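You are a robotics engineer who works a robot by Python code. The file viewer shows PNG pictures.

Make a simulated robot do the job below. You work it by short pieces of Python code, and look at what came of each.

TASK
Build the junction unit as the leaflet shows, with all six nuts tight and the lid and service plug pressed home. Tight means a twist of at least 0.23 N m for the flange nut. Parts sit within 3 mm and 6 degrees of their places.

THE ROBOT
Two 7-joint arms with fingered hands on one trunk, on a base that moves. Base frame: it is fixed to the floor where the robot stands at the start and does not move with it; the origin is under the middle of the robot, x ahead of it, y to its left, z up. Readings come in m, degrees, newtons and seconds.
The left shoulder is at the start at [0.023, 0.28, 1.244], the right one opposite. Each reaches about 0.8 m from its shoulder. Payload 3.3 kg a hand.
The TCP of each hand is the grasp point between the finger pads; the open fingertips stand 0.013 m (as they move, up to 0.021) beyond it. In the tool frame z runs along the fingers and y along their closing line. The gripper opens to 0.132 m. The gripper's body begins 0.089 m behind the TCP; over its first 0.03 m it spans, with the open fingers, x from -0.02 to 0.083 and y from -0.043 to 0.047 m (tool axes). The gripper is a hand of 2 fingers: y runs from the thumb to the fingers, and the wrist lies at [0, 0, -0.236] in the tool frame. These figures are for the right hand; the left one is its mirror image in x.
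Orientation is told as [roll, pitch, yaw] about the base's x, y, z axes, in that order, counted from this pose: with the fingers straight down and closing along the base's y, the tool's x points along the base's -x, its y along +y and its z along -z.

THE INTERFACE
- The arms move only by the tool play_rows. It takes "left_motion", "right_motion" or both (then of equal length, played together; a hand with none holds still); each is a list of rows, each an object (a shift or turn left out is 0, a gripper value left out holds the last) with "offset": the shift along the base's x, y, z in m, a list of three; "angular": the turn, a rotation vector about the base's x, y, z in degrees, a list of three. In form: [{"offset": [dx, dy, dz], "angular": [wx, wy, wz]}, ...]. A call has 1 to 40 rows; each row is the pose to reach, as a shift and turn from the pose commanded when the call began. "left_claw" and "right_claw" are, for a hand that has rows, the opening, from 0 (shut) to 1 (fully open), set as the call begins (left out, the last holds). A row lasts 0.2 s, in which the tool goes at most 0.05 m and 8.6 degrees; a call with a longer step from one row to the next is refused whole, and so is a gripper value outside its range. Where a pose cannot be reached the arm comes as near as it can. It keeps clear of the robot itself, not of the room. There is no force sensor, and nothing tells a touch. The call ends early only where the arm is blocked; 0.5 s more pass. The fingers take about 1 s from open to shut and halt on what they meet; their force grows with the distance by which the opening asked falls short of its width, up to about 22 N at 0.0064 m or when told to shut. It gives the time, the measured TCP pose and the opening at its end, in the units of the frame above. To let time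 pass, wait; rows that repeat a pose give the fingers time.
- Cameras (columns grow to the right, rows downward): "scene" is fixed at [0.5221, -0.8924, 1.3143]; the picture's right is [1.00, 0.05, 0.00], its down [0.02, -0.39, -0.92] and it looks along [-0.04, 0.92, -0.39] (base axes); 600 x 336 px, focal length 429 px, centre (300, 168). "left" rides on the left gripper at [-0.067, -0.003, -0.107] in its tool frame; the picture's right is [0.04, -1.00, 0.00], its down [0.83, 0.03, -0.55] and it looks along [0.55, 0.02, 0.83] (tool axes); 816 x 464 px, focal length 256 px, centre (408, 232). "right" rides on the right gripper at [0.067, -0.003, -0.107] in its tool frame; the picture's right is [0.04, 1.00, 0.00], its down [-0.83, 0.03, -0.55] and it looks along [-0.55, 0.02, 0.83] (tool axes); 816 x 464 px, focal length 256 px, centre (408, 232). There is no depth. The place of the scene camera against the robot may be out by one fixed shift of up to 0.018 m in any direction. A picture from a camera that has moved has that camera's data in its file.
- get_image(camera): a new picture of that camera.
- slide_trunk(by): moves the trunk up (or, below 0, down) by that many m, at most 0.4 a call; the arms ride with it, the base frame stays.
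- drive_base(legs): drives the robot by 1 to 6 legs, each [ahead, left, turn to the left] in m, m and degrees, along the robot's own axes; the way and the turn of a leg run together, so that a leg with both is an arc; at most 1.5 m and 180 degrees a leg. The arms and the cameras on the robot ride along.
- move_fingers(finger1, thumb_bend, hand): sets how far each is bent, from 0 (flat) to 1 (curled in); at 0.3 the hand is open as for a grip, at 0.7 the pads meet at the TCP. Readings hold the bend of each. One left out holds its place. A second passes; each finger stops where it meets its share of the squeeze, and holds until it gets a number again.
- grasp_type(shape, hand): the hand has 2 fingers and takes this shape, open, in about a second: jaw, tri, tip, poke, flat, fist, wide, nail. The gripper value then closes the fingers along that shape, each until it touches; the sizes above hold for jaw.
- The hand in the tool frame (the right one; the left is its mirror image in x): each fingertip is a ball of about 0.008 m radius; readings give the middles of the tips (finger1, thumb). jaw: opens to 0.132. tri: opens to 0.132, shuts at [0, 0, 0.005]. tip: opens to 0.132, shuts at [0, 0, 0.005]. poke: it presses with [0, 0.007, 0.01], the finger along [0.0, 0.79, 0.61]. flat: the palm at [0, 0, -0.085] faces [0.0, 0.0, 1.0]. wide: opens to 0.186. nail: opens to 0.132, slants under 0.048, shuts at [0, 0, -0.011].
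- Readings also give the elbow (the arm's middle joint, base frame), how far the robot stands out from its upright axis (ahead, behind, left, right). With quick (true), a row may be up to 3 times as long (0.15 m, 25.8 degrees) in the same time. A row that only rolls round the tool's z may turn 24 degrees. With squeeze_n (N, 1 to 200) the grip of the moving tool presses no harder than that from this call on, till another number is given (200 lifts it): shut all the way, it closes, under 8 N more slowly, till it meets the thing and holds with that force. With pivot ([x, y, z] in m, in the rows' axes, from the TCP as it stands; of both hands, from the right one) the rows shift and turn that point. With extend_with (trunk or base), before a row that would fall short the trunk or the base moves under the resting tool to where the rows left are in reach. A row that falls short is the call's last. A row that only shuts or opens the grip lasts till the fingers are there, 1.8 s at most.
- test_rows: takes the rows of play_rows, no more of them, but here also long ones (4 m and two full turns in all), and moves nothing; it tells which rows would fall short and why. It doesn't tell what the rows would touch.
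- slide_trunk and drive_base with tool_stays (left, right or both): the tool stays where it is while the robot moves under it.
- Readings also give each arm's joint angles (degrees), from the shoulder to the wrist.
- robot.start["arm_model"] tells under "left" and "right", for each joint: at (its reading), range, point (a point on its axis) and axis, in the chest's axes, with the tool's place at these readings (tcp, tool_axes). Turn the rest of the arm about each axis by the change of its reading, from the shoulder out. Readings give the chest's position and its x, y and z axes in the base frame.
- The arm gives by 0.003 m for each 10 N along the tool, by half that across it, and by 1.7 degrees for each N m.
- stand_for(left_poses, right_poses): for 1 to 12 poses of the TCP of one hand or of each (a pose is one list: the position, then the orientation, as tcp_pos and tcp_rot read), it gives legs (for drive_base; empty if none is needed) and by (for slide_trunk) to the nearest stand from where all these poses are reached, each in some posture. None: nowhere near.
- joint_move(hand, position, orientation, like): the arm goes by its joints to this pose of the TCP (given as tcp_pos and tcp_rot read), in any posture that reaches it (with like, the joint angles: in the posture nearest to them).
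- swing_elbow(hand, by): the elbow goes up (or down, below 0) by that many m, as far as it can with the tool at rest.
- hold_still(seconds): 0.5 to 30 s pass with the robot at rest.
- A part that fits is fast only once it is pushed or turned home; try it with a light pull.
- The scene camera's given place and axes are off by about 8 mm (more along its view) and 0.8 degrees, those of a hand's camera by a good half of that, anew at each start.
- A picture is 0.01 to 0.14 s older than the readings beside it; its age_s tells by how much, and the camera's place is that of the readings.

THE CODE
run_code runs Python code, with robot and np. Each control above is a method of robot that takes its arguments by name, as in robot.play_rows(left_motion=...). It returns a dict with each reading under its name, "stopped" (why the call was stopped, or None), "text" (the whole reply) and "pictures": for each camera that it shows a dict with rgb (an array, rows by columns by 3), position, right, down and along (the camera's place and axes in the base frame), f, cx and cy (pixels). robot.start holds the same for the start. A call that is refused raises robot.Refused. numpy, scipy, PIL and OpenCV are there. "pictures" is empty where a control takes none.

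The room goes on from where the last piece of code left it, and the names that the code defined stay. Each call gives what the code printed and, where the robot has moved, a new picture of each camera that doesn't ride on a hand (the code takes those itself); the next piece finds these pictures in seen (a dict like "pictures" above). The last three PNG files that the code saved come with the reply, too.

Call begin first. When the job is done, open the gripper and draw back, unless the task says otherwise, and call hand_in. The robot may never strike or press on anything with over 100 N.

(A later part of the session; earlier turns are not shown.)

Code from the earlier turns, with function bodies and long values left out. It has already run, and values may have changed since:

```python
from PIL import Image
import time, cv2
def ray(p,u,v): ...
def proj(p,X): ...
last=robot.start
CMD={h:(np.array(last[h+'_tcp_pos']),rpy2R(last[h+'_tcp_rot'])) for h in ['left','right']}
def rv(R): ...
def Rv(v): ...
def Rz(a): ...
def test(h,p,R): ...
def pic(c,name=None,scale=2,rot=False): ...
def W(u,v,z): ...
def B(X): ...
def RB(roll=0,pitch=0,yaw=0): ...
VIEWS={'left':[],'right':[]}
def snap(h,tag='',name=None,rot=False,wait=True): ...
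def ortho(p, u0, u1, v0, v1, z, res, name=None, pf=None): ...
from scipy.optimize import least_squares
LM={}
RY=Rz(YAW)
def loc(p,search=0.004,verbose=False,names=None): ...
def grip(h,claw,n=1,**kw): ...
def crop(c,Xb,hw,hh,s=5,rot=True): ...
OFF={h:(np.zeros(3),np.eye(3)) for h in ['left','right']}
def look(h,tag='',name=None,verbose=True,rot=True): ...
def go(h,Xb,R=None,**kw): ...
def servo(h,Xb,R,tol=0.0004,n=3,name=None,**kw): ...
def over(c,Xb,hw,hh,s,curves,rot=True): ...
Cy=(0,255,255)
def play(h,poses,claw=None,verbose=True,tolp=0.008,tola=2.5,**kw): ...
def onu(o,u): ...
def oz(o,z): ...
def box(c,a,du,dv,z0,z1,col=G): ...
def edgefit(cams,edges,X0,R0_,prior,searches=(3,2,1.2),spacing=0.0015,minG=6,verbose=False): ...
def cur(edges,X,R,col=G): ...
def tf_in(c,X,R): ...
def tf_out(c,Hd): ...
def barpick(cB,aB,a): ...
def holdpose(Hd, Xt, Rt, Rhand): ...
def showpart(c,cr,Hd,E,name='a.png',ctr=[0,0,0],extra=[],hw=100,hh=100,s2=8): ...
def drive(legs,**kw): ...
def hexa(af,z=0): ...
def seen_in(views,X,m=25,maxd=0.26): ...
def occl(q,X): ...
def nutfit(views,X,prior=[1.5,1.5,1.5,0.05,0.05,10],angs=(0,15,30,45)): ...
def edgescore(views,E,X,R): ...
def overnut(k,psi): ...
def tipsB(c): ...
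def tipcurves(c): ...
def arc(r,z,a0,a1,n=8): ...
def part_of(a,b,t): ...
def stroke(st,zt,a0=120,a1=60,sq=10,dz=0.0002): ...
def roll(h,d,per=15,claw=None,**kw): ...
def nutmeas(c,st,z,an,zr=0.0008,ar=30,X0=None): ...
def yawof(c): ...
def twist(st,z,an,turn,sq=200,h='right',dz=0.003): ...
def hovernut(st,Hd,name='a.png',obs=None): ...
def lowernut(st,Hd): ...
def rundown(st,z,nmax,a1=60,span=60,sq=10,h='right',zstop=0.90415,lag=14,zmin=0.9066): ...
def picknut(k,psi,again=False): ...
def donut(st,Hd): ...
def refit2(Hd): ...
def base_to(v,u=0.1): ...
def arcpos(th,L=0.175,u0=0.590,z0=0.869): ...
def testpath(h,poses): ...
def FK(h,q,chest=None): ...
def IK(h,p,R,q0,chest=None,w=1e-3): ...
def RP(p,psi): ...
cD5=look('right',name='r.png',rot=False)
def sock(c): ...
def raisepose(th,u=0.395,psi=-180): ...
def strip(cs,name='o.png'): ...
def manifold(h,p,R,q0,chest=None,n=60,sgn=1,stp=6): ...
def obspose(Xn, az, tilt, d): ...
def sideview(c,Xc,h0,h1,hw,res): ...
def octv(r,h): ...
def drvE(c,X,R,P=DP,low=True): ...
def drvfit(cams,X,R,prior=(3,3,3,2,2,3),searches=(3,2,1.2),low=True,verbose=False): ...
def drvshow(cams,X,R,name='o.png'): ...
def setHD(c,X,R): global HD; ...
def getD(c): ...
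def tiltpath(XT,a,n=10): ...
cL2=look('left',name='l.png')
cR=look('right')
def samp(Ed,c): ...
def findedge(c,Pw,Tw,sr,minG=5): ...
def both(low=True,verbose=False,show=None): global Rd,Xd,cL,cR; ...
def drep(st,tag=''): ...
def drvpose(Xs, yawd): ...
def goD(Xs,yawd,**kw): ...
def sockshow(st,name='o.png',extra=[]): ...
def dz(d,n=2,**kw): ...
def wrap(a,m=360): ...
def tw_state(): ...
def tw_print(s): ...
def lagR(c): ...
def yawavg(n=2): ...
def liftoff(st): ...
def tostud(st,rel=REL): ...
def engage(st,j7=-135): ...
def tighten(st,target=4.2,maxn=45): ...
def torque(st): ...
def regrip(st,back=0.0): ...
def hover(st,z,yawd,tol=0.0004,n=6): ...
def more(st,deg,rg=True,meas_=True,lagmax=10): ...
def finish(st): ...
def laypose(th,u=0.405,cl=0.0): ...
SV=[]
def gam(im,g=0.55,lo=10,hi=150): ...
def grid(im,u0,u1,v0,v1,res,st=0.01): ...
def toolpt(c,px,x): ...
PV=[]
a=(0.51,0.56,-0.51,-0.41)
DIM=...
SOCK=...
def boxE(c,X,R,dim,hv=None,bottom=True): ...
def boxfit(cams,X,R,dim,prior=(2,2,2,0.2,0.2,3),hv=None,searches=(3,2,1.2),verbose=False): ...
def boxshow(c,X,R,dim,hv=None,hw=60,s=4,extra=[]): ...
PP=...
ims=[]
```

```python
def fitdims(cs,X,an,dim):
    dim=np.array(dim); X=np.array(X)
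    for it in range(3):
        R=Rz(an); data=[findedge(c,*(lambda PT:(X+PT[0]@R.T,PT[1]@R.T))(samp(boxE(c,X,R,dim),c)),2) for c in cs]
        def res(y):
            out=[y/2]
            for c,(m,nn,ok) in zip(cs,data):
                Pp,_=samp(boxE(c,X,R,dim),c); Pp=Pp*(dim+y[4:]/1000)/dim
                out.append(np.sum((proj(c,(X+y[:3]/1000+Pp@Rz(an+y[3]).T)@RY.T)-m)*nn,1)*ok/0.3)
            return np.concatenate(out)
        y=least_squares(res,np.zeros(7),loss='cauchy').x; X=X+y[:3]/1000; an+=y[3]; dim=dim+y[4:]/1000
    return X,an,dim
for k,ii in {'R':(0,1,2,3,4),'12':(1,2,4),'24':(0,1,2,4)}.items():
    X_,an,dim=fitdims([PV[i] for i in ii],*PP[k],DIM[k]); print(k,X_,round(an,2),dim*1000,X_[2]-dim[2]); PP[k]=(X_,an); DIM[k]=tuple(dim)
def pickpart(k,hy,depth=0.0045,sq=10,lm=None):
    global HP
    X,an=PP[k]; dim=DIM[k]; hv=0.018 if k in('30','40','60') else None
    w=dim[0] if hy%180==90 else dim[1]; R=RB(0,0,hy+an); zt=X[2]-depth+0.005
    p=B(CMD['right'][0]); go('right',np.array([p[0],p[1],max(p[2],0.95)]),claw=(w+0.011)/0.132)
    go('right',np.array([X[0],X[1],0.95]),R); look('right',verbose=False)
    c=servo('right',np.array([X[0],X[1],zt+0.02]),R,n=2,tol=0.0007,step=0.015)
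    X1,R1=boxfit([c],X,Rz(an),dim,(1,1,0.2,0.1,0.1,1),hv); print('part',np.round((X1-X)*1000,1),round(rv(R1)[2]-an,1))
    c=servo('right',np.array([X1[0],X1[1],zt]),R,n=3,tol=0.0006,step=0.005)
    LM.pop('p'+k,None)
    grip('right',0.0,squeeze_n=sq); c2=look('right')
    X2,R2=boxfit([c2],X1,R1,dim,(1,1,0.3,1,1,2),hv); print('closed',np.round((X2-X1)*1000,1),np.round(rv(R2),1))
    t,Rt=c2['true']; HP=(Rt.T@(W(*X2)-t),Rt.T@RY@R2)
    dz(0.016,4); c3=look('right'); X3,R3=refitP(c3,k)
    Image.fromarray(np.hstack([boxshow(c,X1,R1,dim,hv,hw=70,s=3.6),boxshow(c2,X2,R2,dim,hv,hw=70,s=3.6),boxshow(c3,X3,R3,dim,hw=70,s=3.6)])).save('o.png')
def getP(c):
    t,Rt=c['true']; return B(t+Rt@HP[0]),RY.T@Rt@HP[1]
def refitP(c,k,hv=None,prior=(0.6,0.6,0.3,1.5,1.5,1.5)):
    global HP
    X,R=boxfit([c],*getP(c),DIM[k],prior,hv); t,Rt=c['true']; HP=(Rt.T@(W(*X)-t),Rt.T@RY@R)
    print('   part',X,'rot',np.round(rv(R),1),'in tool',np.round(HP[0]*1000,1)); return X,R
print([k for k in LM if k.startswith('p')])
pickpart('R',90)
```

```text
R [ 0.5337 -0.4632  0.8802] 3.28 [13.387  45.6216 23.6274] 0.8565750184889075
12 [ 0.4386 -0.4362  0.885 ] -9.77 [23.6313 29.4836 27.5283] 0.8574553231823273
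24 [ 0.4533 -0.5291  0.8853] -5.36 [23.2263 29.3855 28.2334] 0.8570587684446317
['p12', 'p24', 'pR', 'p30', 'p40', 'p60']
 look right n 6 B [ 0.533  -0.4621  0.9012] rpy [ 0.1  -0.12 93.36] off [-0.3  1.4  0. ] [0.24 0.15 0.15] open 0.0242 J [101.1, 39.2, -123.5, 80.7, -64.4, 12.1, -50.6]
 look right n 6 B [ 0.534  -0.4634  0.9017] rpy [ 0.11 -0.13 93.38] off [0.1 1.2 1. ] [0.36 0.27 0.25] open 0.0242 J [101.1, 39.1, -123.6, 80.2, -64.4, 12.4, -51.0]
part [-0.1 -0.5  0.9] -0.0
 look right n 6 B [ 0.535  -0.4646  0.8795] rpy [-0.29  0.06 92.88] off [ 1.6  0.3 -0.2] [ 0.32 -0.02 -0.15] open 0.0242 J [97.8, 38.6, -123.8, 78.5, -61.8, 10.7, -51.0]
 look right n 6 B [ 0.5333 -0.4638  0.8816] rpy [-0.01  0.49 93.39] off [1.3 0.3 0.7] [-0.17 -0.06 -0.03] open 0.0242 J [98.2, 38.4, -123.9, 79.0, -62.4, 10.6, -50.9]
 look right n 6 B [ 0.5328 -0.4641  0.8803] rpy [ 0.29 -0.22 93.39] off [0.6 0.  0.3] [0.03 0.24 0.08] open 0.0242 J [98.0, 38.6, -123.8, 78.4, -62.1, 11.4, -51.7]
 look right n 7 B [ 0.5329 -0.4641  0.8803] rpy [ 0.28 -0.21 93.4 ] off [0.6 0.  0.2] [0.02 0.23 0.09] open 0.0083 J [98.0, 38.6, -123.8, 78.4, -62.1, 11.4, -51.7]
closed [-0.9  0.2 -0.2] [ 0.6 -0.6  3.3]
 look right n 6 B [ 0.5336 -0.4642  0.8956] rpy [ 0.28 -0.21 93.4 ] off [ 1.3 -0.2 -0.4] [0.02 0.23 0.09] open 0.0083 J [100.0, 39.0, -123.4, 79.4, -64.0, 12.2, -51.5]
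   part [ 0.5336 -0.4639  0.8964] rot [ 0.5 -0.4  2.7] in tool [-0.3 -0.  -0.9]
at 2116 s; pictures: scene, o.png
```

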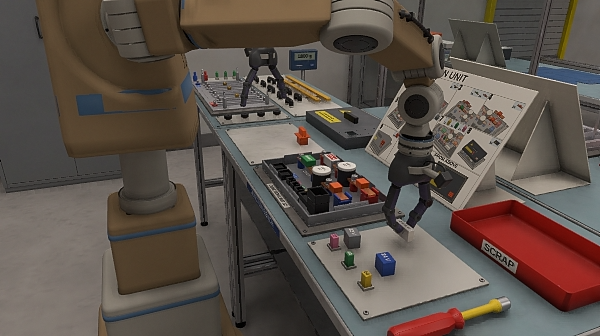

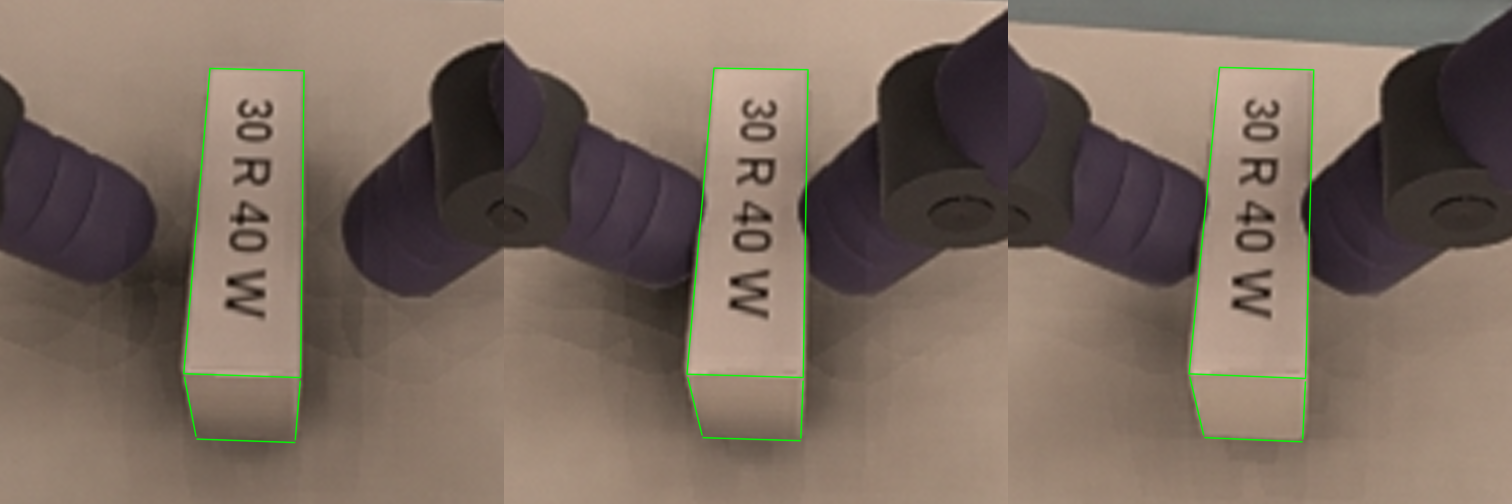

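```python
def partpose(Xt,Rt=np.eye(3),full=False):
    Rh=OFF['right'][1]@CMD['right'][1]
    if full: R=RY@Rt@HP[1].T
    else:
        Rp=RY.T@Rh@HP[1]; R=Rz(rv(Rt@Rp.T)[2])@Rh
        w=np.cross(R[:,2],[0,0,-1.]); R=Rv(np.degrees(w))@R
    return np.array(Xt)-B(R@HP[0]),R
def sockcur(k,z=0.8786):
    a,b=DIM[k][0]/2+0.0016,DIM[k][1]/2+0.0016; u,v=SOCK[k]
    return [(np.array([(u+x,v+y,z) for x,y in [(a,b),(-a,b),(-a,-b),(a,-b),(a,b)]]),Cy)]
def hoverP(k,zb,tol=0.0004,n=4,full=True):
    Xt=np.array([*SOCK[k],zb+DIM[k][2]]); hv=None
    go('right',*partpose(Xt,full=full),step=0.008)
    for i in range(n+1):
        c=look('right',verbose=False); X,R=refitP(c,k); Xb_=X-R@[0,0,DIM[k][2]]; e=np.array([*SOCK[k],zb])-Xb_
        print(' hover err',np.round(-e*1000,1),'n',c['n'])
        if i==n or (np.linalg.norm(e[:2])<tol and abs(rv(R)[2])<0.7): break
        p,Rc=CMD['right']; play('right',[(p+W(*(0.7*e)),Rz(-0.7*rv(R)[2])@Rc)],verbose=False)
    Image.fromarray(np.hstack([boxshow(c,X,R,DIM[k],hw=85,s=4.5,extra=sockcur(k)),crop(c,X-[0,0,0.012],85,85,4.5)])).save('o.png')
    return c,X,R
def carry(k):
    p=B(CMD['right'][0]); go('right',np.array([p[0],p[1],0.96]),step=0.02)
    X_,R_=partpose(np.array([*SOCK[k],0.96])); go('right',X_,R_,step=0.03); c=look('right'); refitP(c,k)
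carry('R'); c,X_,R_=hoverP('R',0.883); pic('scene','s.png',2);
```

```text
look right n 5 B [ 0.4195 -0.2596  0.9609] rpy [-0.08  0.08 90.46] off [2.4 0.5 1.4] [-0.06  0.15 -0.1 ] open 0.0082 J [108.1, 20.7, -109.7, 117.5, -70.8, 8.0, 5.7]
   part [ 0.4194 -0.2593  0.9621] rot [ 0.1 -0.8  0.2] in tool [-0.3  0.1 -1.1]
   part [ 0.4172 -0.2611  0.9062] rot [-1.9 -0.5  0.4] in tool [ 0.  -0.  -2.4]
 hover err [-1.  -1.9 -0.4] n 5
   part [ 0.4176 -0.2595  0.9068] rot [-2.  -0.7 -0.1] in tool [ 0.1 -0.  -2.6]
 hover err [-0.5 -0.3  0.1] n 5
   part [ 0.4176 -0.2596  0.9069] rot [-2.1 -0.7 -0.2] in tool [ 0.2 -0.  -2.7]
 hover err [-0.5 -0.5  0.3] n 5
   part [ 0.4178 -0.2589  0.9066] rot [-1.9 -0.7 -0.2] in tool [ 0.3 -0.  -2.7]
 hover err [-0.3  0.3  0. ] n 5
at 2125 s; pictures: scene, o.png, s.png
```

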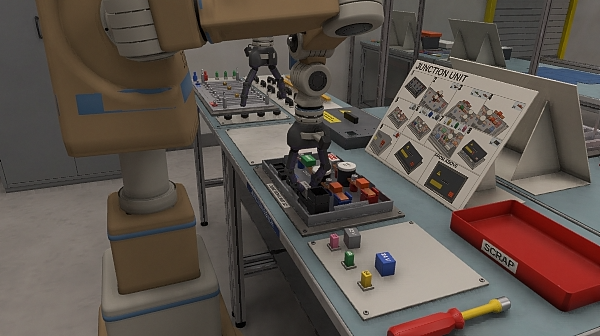

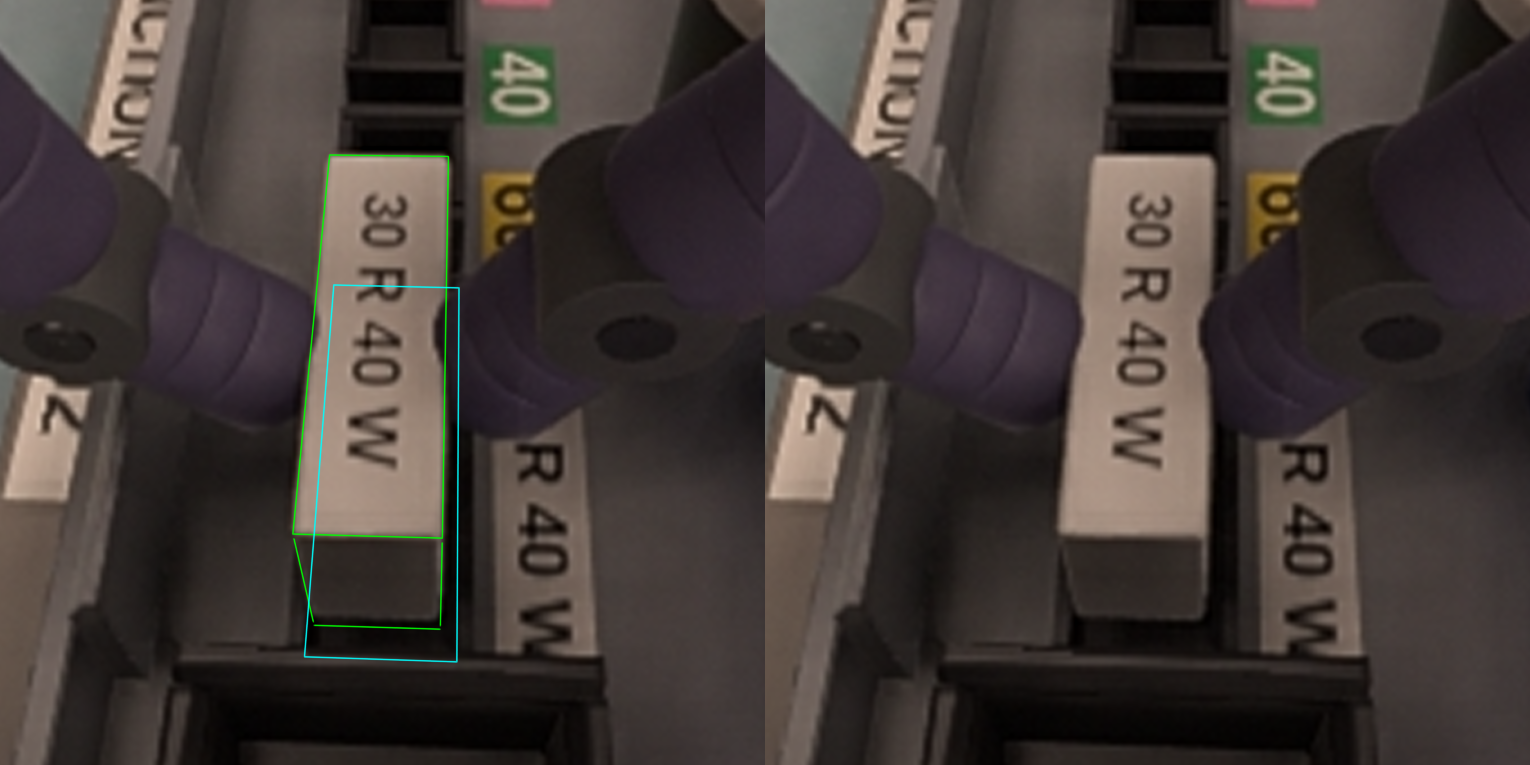

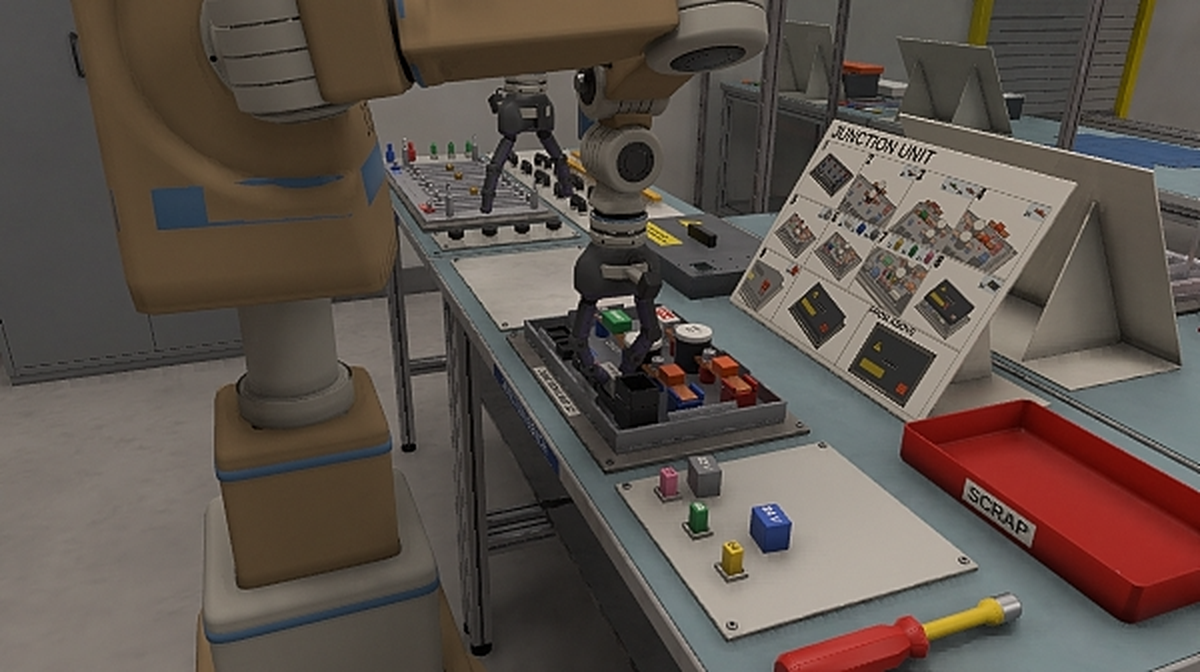

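```python
def tcrop(v,s=6): return cv2.resize(v['rgb'][150:290,360:460],None,fx=s,fy=s,interpolation=cv2.INTER_CUBIC)[::-1,::-1]
vs=VIEWS['right']; print([np.round(B(v['tcp'][0]),3) for v in vs[-7:]])
a,b=tcrop(vs[-6]),gam(tcrop(vs[-1]),0.7,0,200)
ga=cv2.cvtColor(a.copy(),cv2.COLOR_RGB2GRAY); gb=cv2.cvtColor(b.copy(),cv2.COLOR_RGB2GRAY)
Image.fromarray(np.hstack([a,b,np.dstack([ga,gb,gb])])).save('o.png')
```

```text
[array([ 0.533, -0.464,  0.88 ]), array([ 0.534, -0.464,  0.896]), array([ 0.42 , -0.26 ,  0.961]), array([ 0.417, -0.26 ,  0.905]), array([ 0.417, -0.259,  0.905]), array([ 0.417, -0.259,  0.905]), array([ 0.417, -0.259,  0.904])]
at 2125 s; pictures: o.png
```

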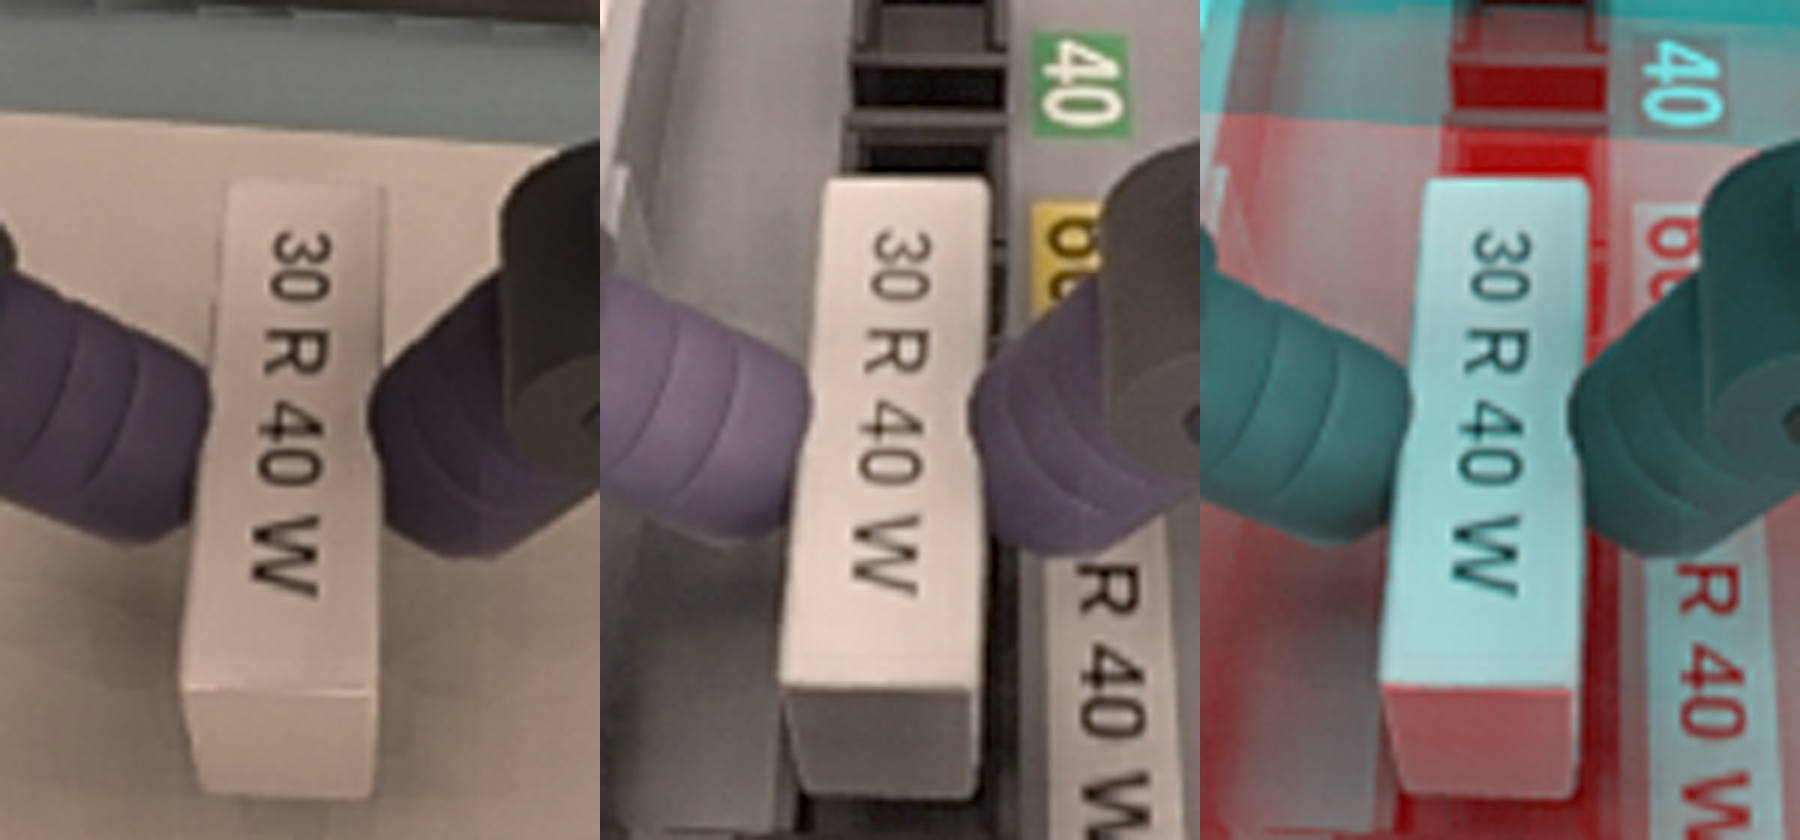

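```python
def setHP(c2,k):
    global HP,REF
    X,an=PP[k]; hv=0.018 if k in('30','40','60') else None
    X2,R2=boxfit([c2],X,Rz(an),DIM[k],(1,1,0.1,0.1,0.1,2),hv); t,Rt=c2['true']; y=B(Rt[:,1]); y[2]=0
    X2=X+y*((X2-X)@y); R2=Rz(rv(R2)[2]); HP=(Rt.T@(W(*X2)-t),Rt.T@RY@R2); REF=(c2,k); print('HP',np.round(HP[0]*1000,1),np.round(rv(R2),1))
def slip(c):
    c0,k=REF; X,R=getP(c0); a,b=DIM[k][0]/2,DIM[k][1]/2
    uv=proj(c0,(X+np.array([(x*a,y*b,0) for x in(-.85,.85) for y in(-.8,.8)])@R.T)@RY.T); x0,y0=np.floor(uv.min(0)).astype(int); x1,y1=np.ceil(uv.max(0)).astype(int)
    g=lambda v:cv2.cvtColor(v['rgb'],cv2.COLOR_RGB2GRAY).astype(np.float32)
    m=cv2.matchTemplate(g(c)[y0-10:y1+10,x0-10:x1+10],g(c0)[y0:y1,x0:x1],cv2.TM_CCOEFF_NORMED); j,i=np.unravel_index(np.argmax(m[1:-1,1:-1]),(19,19)); j+=1;i+=1
    sp=lambda a,b,d:0.5*(a-d)/(a-2*b+d)
    return np.round([i-10+sp(*m[j,i-1:i+2]),j-10+sp(*m[j-1:j+2,i]),m[j,i]],2)
def hoverP(k,zb,tol=0.0004,n=4):
    Xt=np.array([*SOCK[k],zb+DIM[k][2]])
    go('right',*partpose(Xt,full=True),step=0.008)
    for i in range(n+1):
        c=look('right',verbose=False); X,R=getP(c); Xb_=X-R@[0,0,DIM[k][2]]; e=np.array([*SOCK[k],zb])-Xb_
        print(' hover err',np.round(-e*1000,1),'rot',np.round(rv(R),1),'n',c['n'],'slip',slip(c))
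        if i==n or (np.linalg.norm(e[:2])<tol and abs(rv(R)[2])<0.7): break
        p,Rc=CMD['right']; play('right',[(p+W(*(0.65*e)),Rz(-0.65*rv(R)[2])@Rc)],verbose=False)
    return c,X,R
def showP(c,k,name='o.png'):
    X,R=getP(c); Image.fromarray(np.hstack([boxshow(c,X,R,DIM[k],hw=85,s=4.5,extra=sockcur(k)),gam(crop(c,X-[0,0,0.012],85,85,4.5),0.7,0,220)])).save(name)
def lowerP(k,zb):
    c=look('right',verbose=False); X,R=getP(c); d=zb-(X[2]-DIM[k][2]); dz(d,max(1,int(np.ceil(abs(d)/0.0015))))
    c=look('right',verbose=False); X,R=getP(c); Xb_=X-R@[0,0,DIM[k][2]]
    print(' low: bottom err',np.round((Xb_[:2]-SOCK[k])*1000,1),'z',round(Xb_[2],4),'want',zb,'rot',np.round(rv(R),1),'slip',slip(c),'open',last['right_opening']); return c
setHP(loc(VIEWS['right'][-7]),'R')
hoverP('R',0.882); c=lowerP('R',0.875); showP(c,'R')
```

```text
HP [-0.8  0.1  0.1] [0.  0.  3.4]
 hover err [-0.2 -0.  -0.3] rot [-0.   0.3  0. ] n 5 slip [-0.07  0.15  0.92]
 low: bottom err [ 0.2 -0.5] z 0.8761 want 0.875 rot [-0.   0.3  0. ] slip [0.24 0.65 0.8 ] open 0.0077
at 2128 s; pictures: scene, o.png
```

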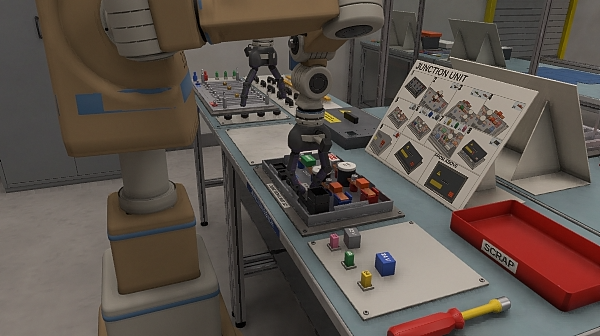

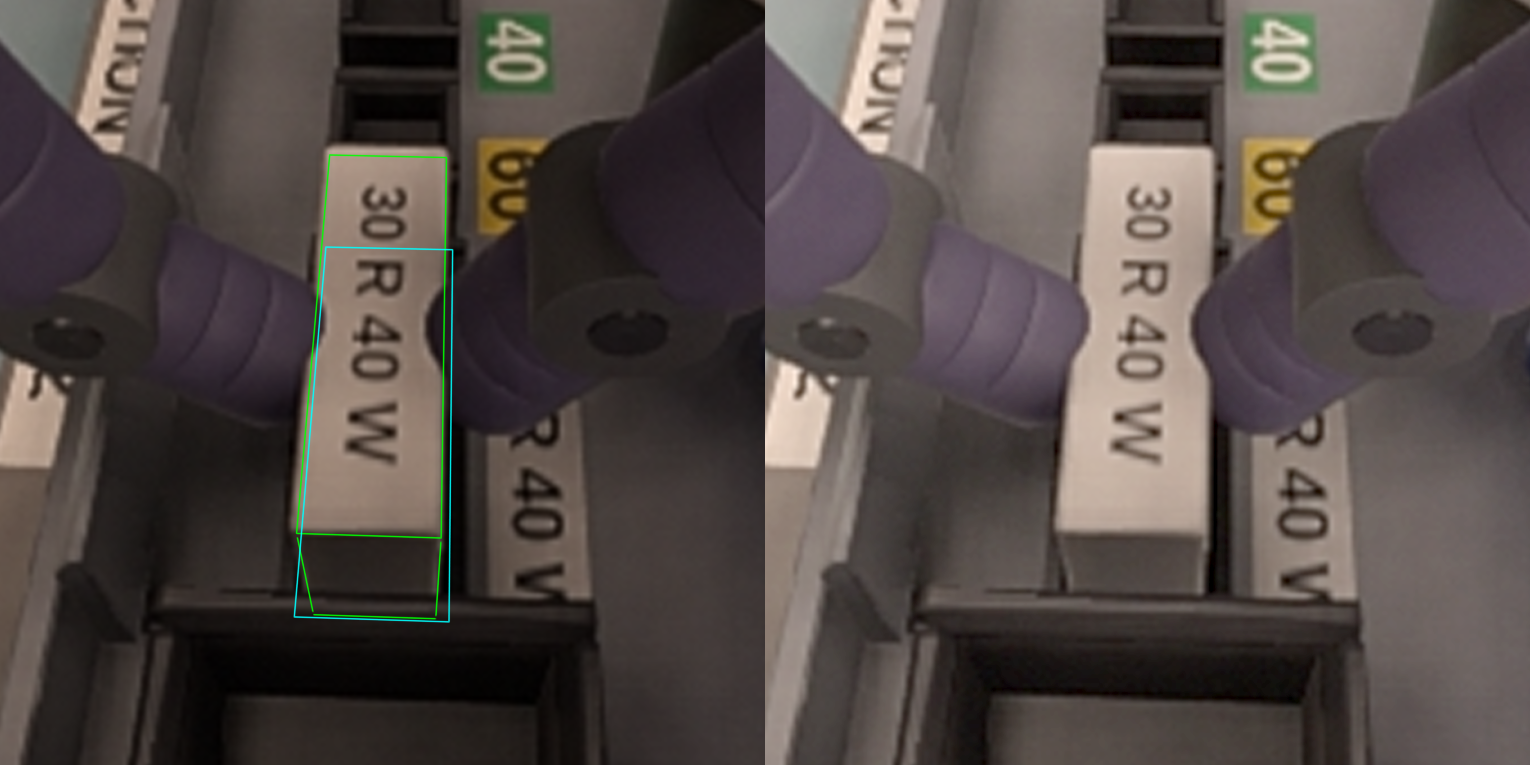

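```python
X_,R_=obspose([0.4184,-0.26,0.885],108,48,0.15); test('left',W(*X_),R_)
go('left',X_+[0,0.08,0.04],R_,step=0.03); go('left',X_,R_,step=0.02)
cL=look('left',name='l.png'); Xp_,Rp_=getP(c)
Image.fromarray(np.hstack([gam(boxshow(cL,Xp_,Rp_,DIM['R'],hw=42,s=9,extra=sockcur('R')),0.7,0,220),gam(crop(cL,Xp_-[0,0,0.012],42,42,9),0.6,0,200)])).save('o.png')
```

```text
every row is in reach
left fingertips at the last pose, as now bent (base frame): [[0.362, -0.028, 0.982], [0.47, 0.074, 0.983]]
 look left n 6 B [ 0.3849 -0.1522  0.9861] rpy [  0.23  48.06 108.51] off [1.7 2.6 1. ] [-0.1   0.11  0.35] open 0.1314 J [81.0, 19.8, -96.4, 127.2, -40.1, -34.7, 14.4]
at 2133 s; pictures: scene, l.png, o.png
```

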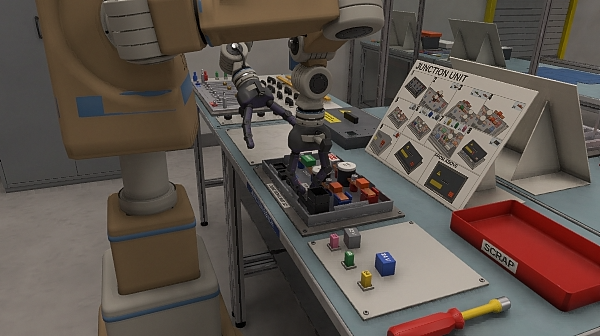

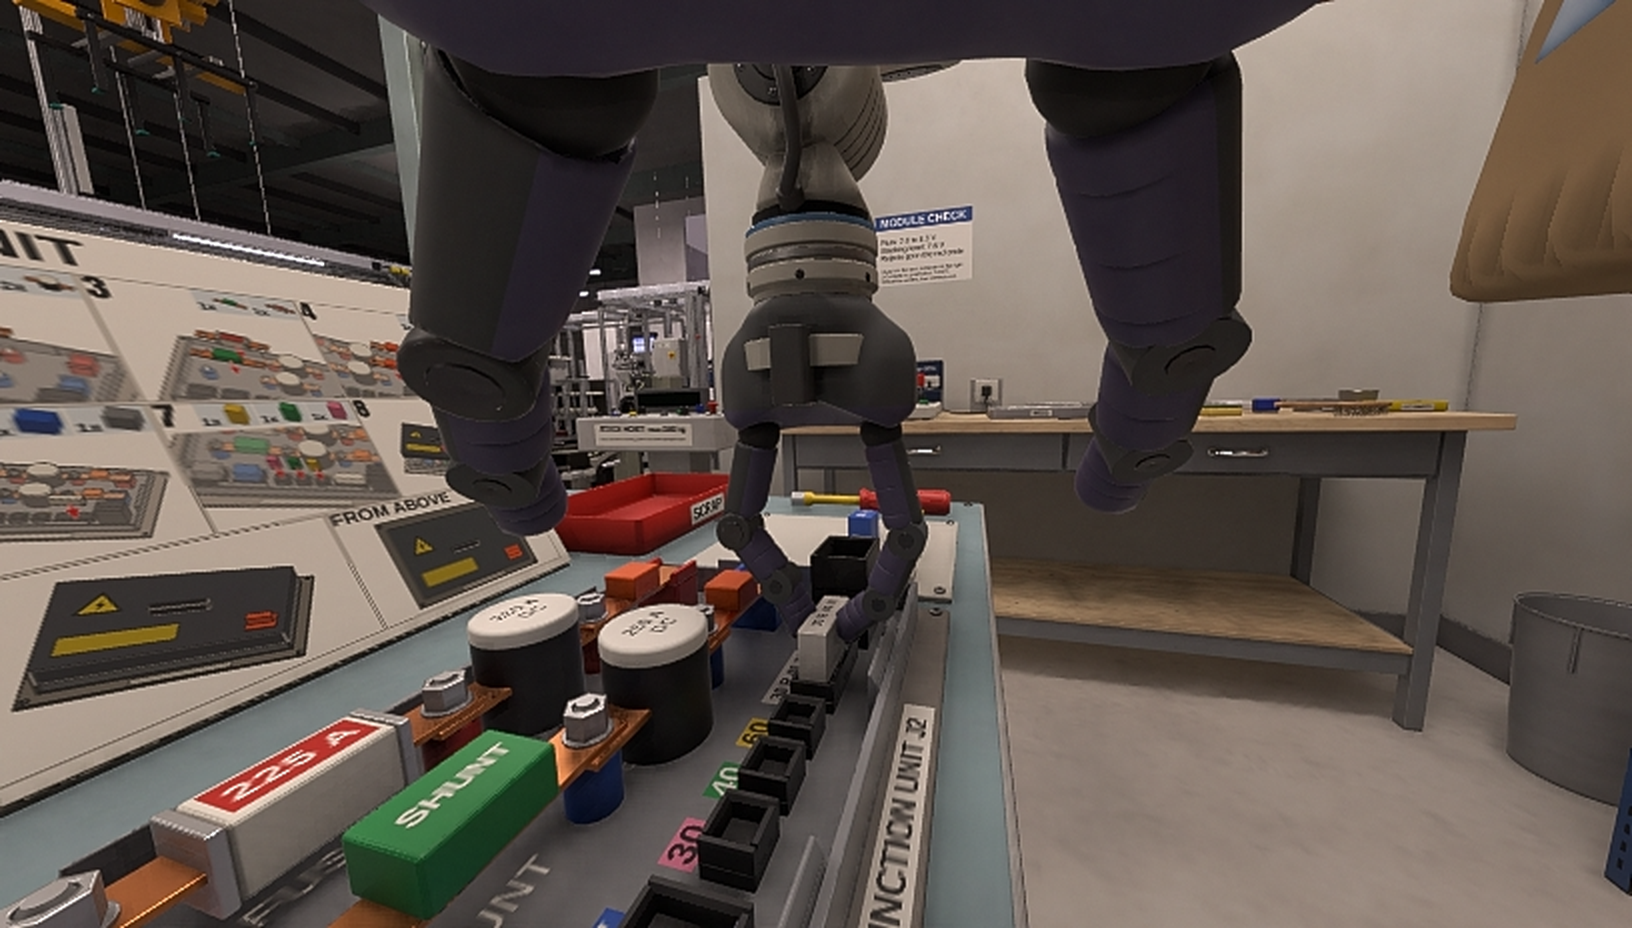

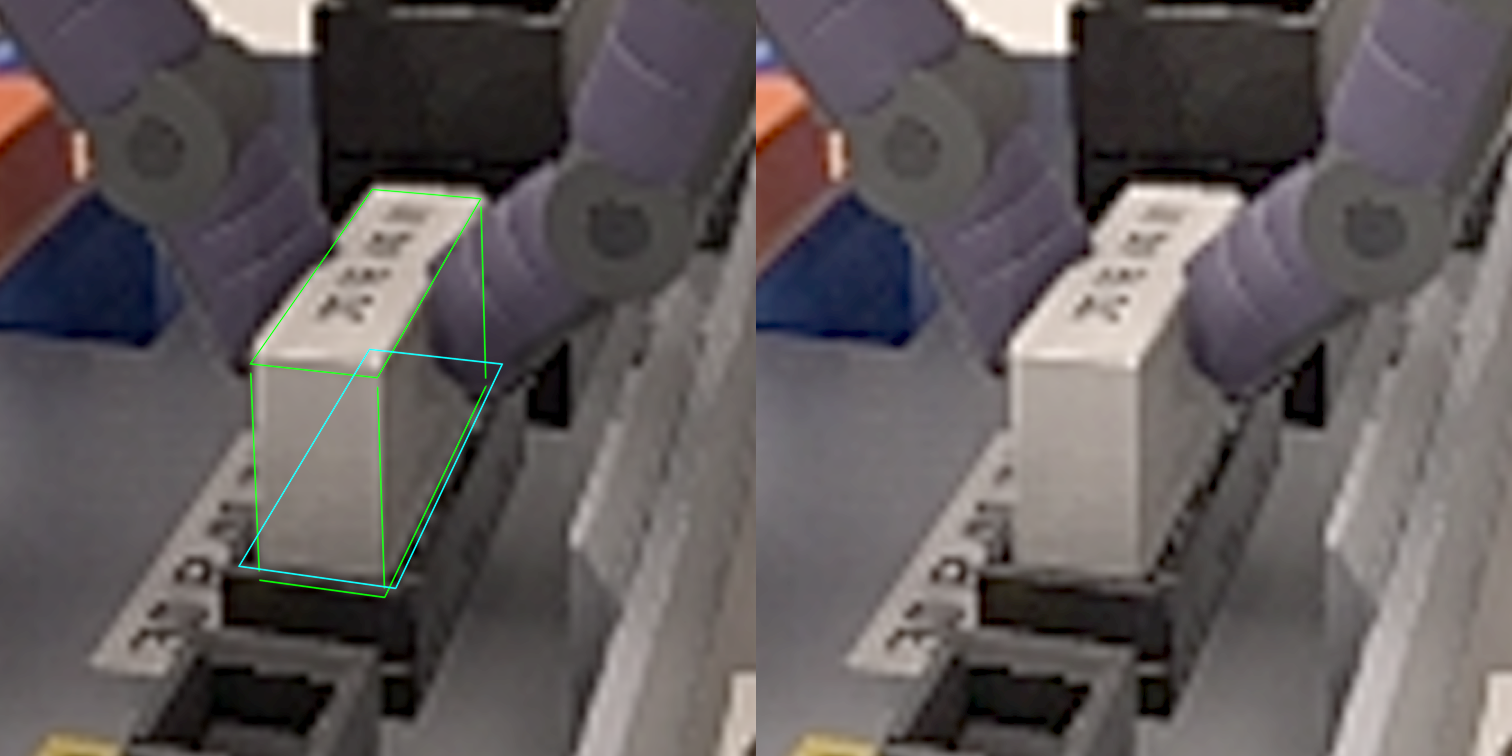

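```python
def measP(k,X0,R0=np.eye(3),hv=0.014,cams=None,verbose=True):
    global cL,cR
    if cams is None:
        cR=look('right',verbose=False); cL=loc(snap('left',wait=False)); cams=[cL,cR]
    X,R=boxfit(cams,np.array(X0),R0,DIM[k],(1,1,2,1.5,1.5,1.5),hv)
    if verbose: print('  top err',np.round((X[:2]-SOCK[k])*1000,1),'z',round(X[2],4),'rot',np.round(rv(R),1),'hand z',round(cR['true'][0][2],4),'cmd z',round(CMD['right'][0][2],4),'open',last['right_opening'])
    return X,R
Xq,Rq=measP('R',[*SOCK['R'],0.901])
for i in range(3):
    dz(-0.0015,1); Xq,Rq=measP('R',Xq-[0,0,0.0007],Rq)
def showL(k,X,R,hv=0.014): Image.fromarray(np.hstack([gam(boxshow(cL,X,R,DIM[k],hv,hw=42,s=9),0.7,0,220),gam(crop(cL,X-[0,0,0.012],42,42,9),0.6,0,200)])).save('o.png')
showL('R',Xq,Rq)
```

```text
top err [ 0.2 -0.8] z 0.9006 rot [1.1 0.6 0. ] hand z 0.8994 cmd z 0.8993 open 0.0077
  top err [ 0.3 -0.7] z 0.9001 rot [1.3 0.6 0.1] hand z 0.8985 cmd z 0.8978 open 0.0078
  top err [ 0.2 -1. ] z 0.8998 rot [1.8 0.5 0.1] hand z 0.8981 cmd z 0.8963 open 0.0079
  top err [-0.  -0.8] z 0.8985 rot [ 1.3 -0.5  0. ] hand z 0.8966 cmd z 0.8948 open 0.008
at 2137 s; pictures: scene, o.png
```

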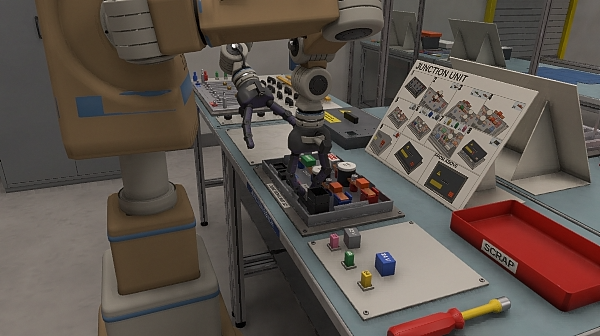

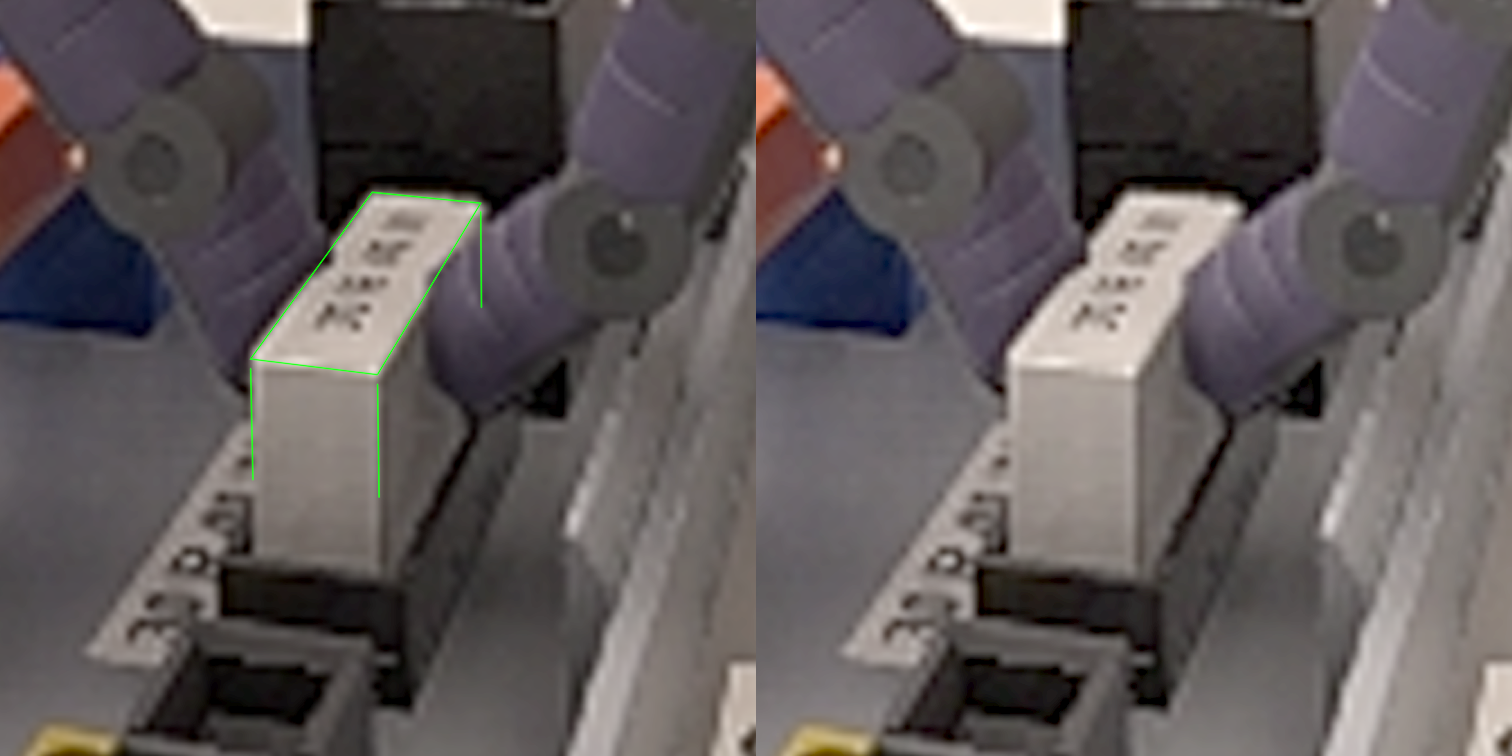

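```python
def release(k,w):
    dz(0.0015,1); grip('right',(w+0.005)/0.132); dz(0.022,4); return measP(k,Xq,Rq)
def press(k,X,R,steps=12,over_=0.006,yaw=None):
    grip('right',0.0,squeeze_n=200)
    Rh=RB(0,0,yaw) if yaw is not None else RB(0,0,round(yawof(cR)/90)*90)
    servo('right',np.array([*SOCK[k],X[2]+0.013+0.004]),Rh,n=2,tol=0.0007,step=0.005); o0=OFF['right'][0][2]
    dz(-0.004,2)
    for i in range(steps):
        dz(-0.0015,1); X,R=measP(k,X-[0,0,0.0005],R,hv=0.011); d=OFF['right'][0][2]-o0; print('      push %.1f mm ~ %.0f N'%(d*1000,d*1e4/3))
        if d>over_: break
    p,Rc=CMD['right']; dz(0.03,5); X,R=measP(k,X,R,hv=0.011); return X,R
Xq,Rq=release('R',DIM['R'][0]); Xq,Rq=press('R',Xq,Rq); showL('R',Xq,Rq,0.011)
```

```text
top err [-0.1 -0.9] z 0.8985 rot [ 1.3 -0.4 -0.3] hand z 0.9174 cmd z 0.9183 open 0.0194
 look right n 4 B [ 0.4183 -0.2599  0.9159] rpy [-0.07  0.03 90.01] off [-0.2 -0.3 -0.5] [ 0.23  0.24 -0.25] open 0.0001 J [101.5, 19.4, -113.1, 114.6, -68.3, 1.1, 4.3]
  top err [-0.3 -0.5] z 0.898 rot [ 2.3 -1.3 -0.6] hand z 0.9114 cmd z 0.9109 open 0.0001
      push 1.0 mm ~ 3 N
  top err [-0.2 -0.4] z 0.8978 rot [ 2.3 -0.8 -0.5] hand z 0.9111 cmd z 0.9094 open 0.0001
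      push 2.2 mm ~ 7 N
  top err [-0.   0.1] z 0.8971 rot [ 2.1 -0.6 -0.6] hand z 0.9104 cmd z 0.9079 open 0.0001
      push 3.1 mm ~ 10 N
  top err [0.1 0.3] z 0.8955 rot [ 0.2  0.8 -0.5] hand z 0.9085 cmd z 0.9064 open 0.0001
      push 2.7 mm ~ 9 N
  top err [-0.1  0.3] z 0.8939 rot [ 1.   0.8 -0.5] hand z 0.9071 cmd z 0.9049 open 0.0001
      push 2.7 mm ~ 9 N
  top err [-0.2  0.3] z 0.8937 rot [ 1.6  0.2 -0.5] hand z 0.9068 cmd z 0.9034 open 0.0001
      push 4.0 mm ~ 13 N
  top err [-0.2  0.4] z 0.8935 rot [ 1.9  0.  -0.6] hand z 0.9068 cmd z 0.9019 open 0.0001
      push 5.4 mm ~ 18 N
  top err [-0.2  0.4] z 0.8936 rot [ 1.7  0.1 -0.6] hand z 0.9067 cmd z 0.9004 open 0.0001
      push 6.9 mm ~ 23 N
  top err [-0.1 -0.2] z 0.8945 rot [-0.9 -0.7 -0.4] hand z 0.9302 cmd z 0.9304 open 0.0001
at 2153 s; pictures: scene, o.png
```

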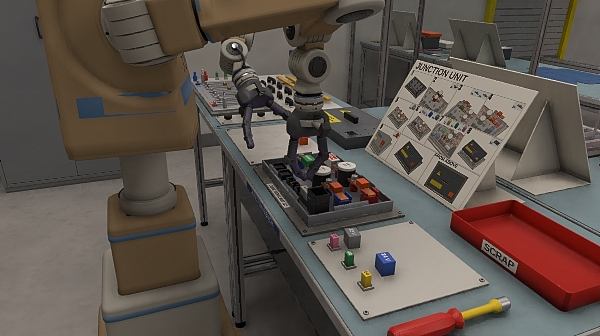

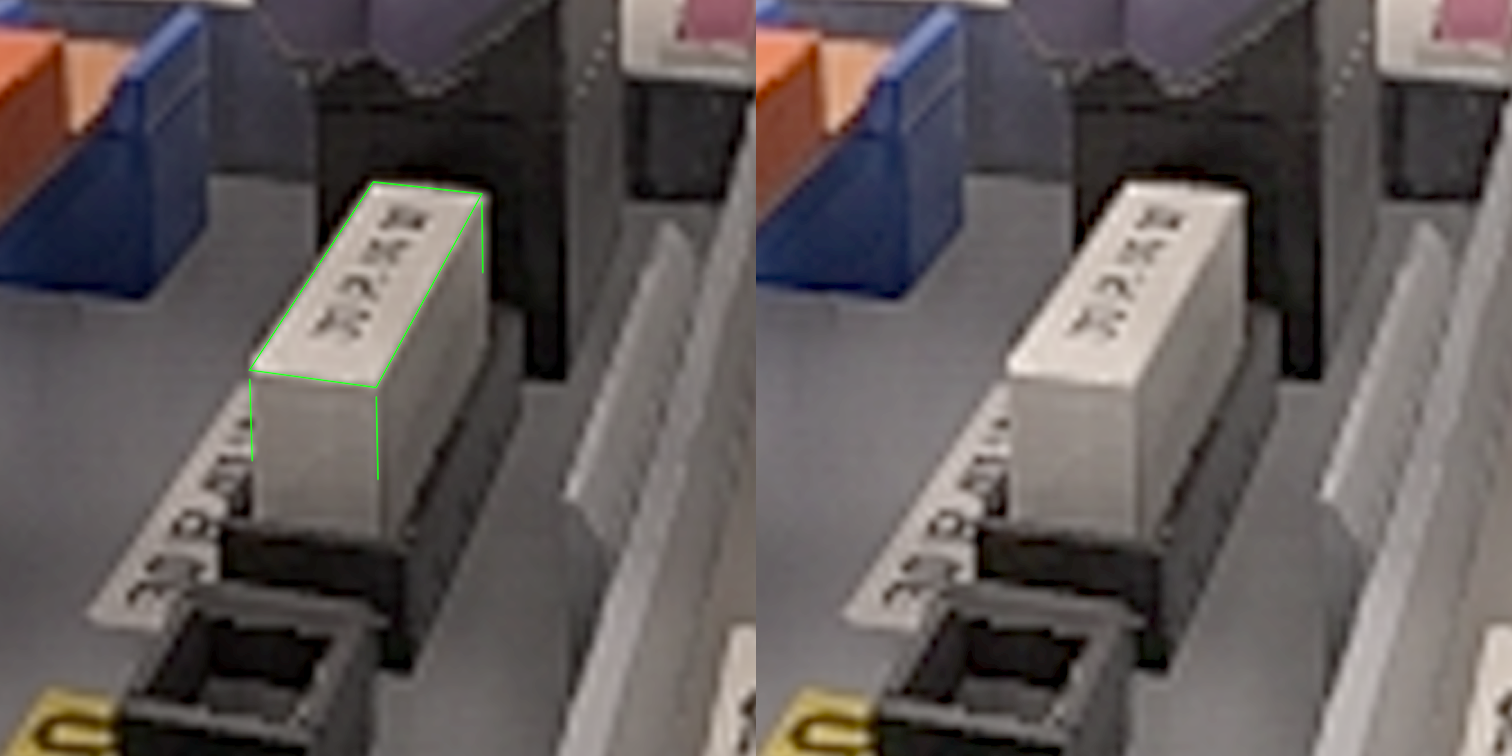

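```python
FIN={'R':Xq}
def observer(k,az=105,d=0.16):
    X_,R_=obspose([*SOCK[k],0.885],az,48,d); go('left',X_,R_,step=0.025); return look('left')
def pickpart(k,hy,depth=0.005,sq=10):
    X,an=PP[k]; dim=DIM[k]; hv=0.018 if k in('30','40','60') else None
    w=dim[0] if hy%180==90 else dim[1]; R=RB(0,0,hy+an); zt=X[2]-depth+0.005
    p=B(CMD['right'][0]); go('right',np.array([p[0],p[1],max(p[2],0.955)]),claw=(w+0.010)/0.132,step=0.02)
    go('right',np.array([X[0],X[1],0.955]),R); look('right',verbose=False)
    c=servo('right',np.array([X[0],X[1],zt+0.02]),R,n=2,tol=0.0007,step=0.015)
    X1,R1=boxfit([c],X,Rz(an),dim,(1,1,0.1,0.1,0.1,1),hv); print('part',np.round((X1-X)*1000,1),round(rv(R1)[2]-an,1)); assert np.linalg.norm(X1-X)<0.002
    c=servo('right',np.array([X[0],X[1],zt]),R,n=3,tol=0.0007,step=0.005)
    LM.pop('p'+k,None)
    grip('right',0.0,squeeze_n=sq); c2=look('right'); setHP(c2,k)
    dz(0.016,4); c3=look('right'); print('slip',slip(c3))
    Image.fromarray(np.hstack([boxshow(c,X,Rz(an),dim,hv,hw=70,s=3.6),boxshow(c2,*getP(c2),dim,hv,hw=70,s=3.6),boxshow(c3,*getP(c3),dim,hw=70,s=3.6)])).save('o.png')
def carry(k):
    p=B(CMD['right'][0]); go('right',np.array([p[0],p[1],0.965]),step=0.02)
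    X_,R_=partpose(np.array([*SOCK[k],0.965])); go('right',X_,R_,step=0.03); c=look('right'); print('slip',slip(c))
PP['12']=(PP['12'][0],-9.3); PP['24']=(PP['24'][0],-5.8); DIM['12']=DIM['24']=(0.0234,0.0294,0.028)
for k in ('30','40','60'): PP[k]=(np.array([0.4023,{'30':-0.4343,'40':-0.4942,'60':-0.5542}[k],0.883]),0.0)
observer('12'); testpath('right',[(W(*SOCK['12'],z),RB(0,0,0)) for z in (0.965,0.895)])
pickpart('12',0)
```

```text
look left n 5 B [0.3876 0.0445 0.9927] rpy [ -0.    48.15 104.98] off [1.7 1.3 1.6] [-0.24  0.07  0.33] open 0.1314 J [80.5, 67.2, -94.6, 137.8, -35.4, -4.6, -13.8]
every row is in reach
right fingertips at the last pose, as now bent (base frame): [[0.406, 0.12, 0.89], [0.41, 0.111, 0.891]]
 look right n 9 B [ 0.4383 -0.4357  0.9047] rpy [-0.14  0.02 -9.47] off [ 0.2 -0.1 -0.7] [-0.06  0.13 -0.09] open 0.0399 J [103.5, 50.2, -120.1, 112.4, -68.3, -0.2, 70.4]
part [-0.1  0.1  0. ] 0.3
 look right n 9 B [ 0.4385 -0.4357  0.8852] rpy [-0.13  0.01 -9.46] off [ 0.   0.4 -0.5] [-0.19  0.16 -0.25] open 0.0399 J [100.3, 49.6, -120.6, 110.6, -66.0, -2.3, 69.2]
 look right n 8 B [ 0.4385 -0.4357  0.8851] rpy [-0.14  0.01 -9.47] off [ 0.   0.4 -0.6] [-0.2   0.16 -0.26] open 0.0257 J [100.3, 49.6, -120.7, 110.6, -66.0, -2.3, 69.1]
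HP [-0.2  0.3  0.1] [ 0.   0.  -8.9]
 look right n 8 B [ 0.4385 -0.4355  0.9023] rpy [-0.15 -0.   -9.48] off [0.1 0.6 0.7] [-0.21  0.15 -0.27] open 0.0257 J [102.7, 50.2, -119.6, 112.1, -68.4, -0.6, 70.2]
slip [0.01 0.01 1.  ]
at 2169 s; pictures: scene, o.png
```

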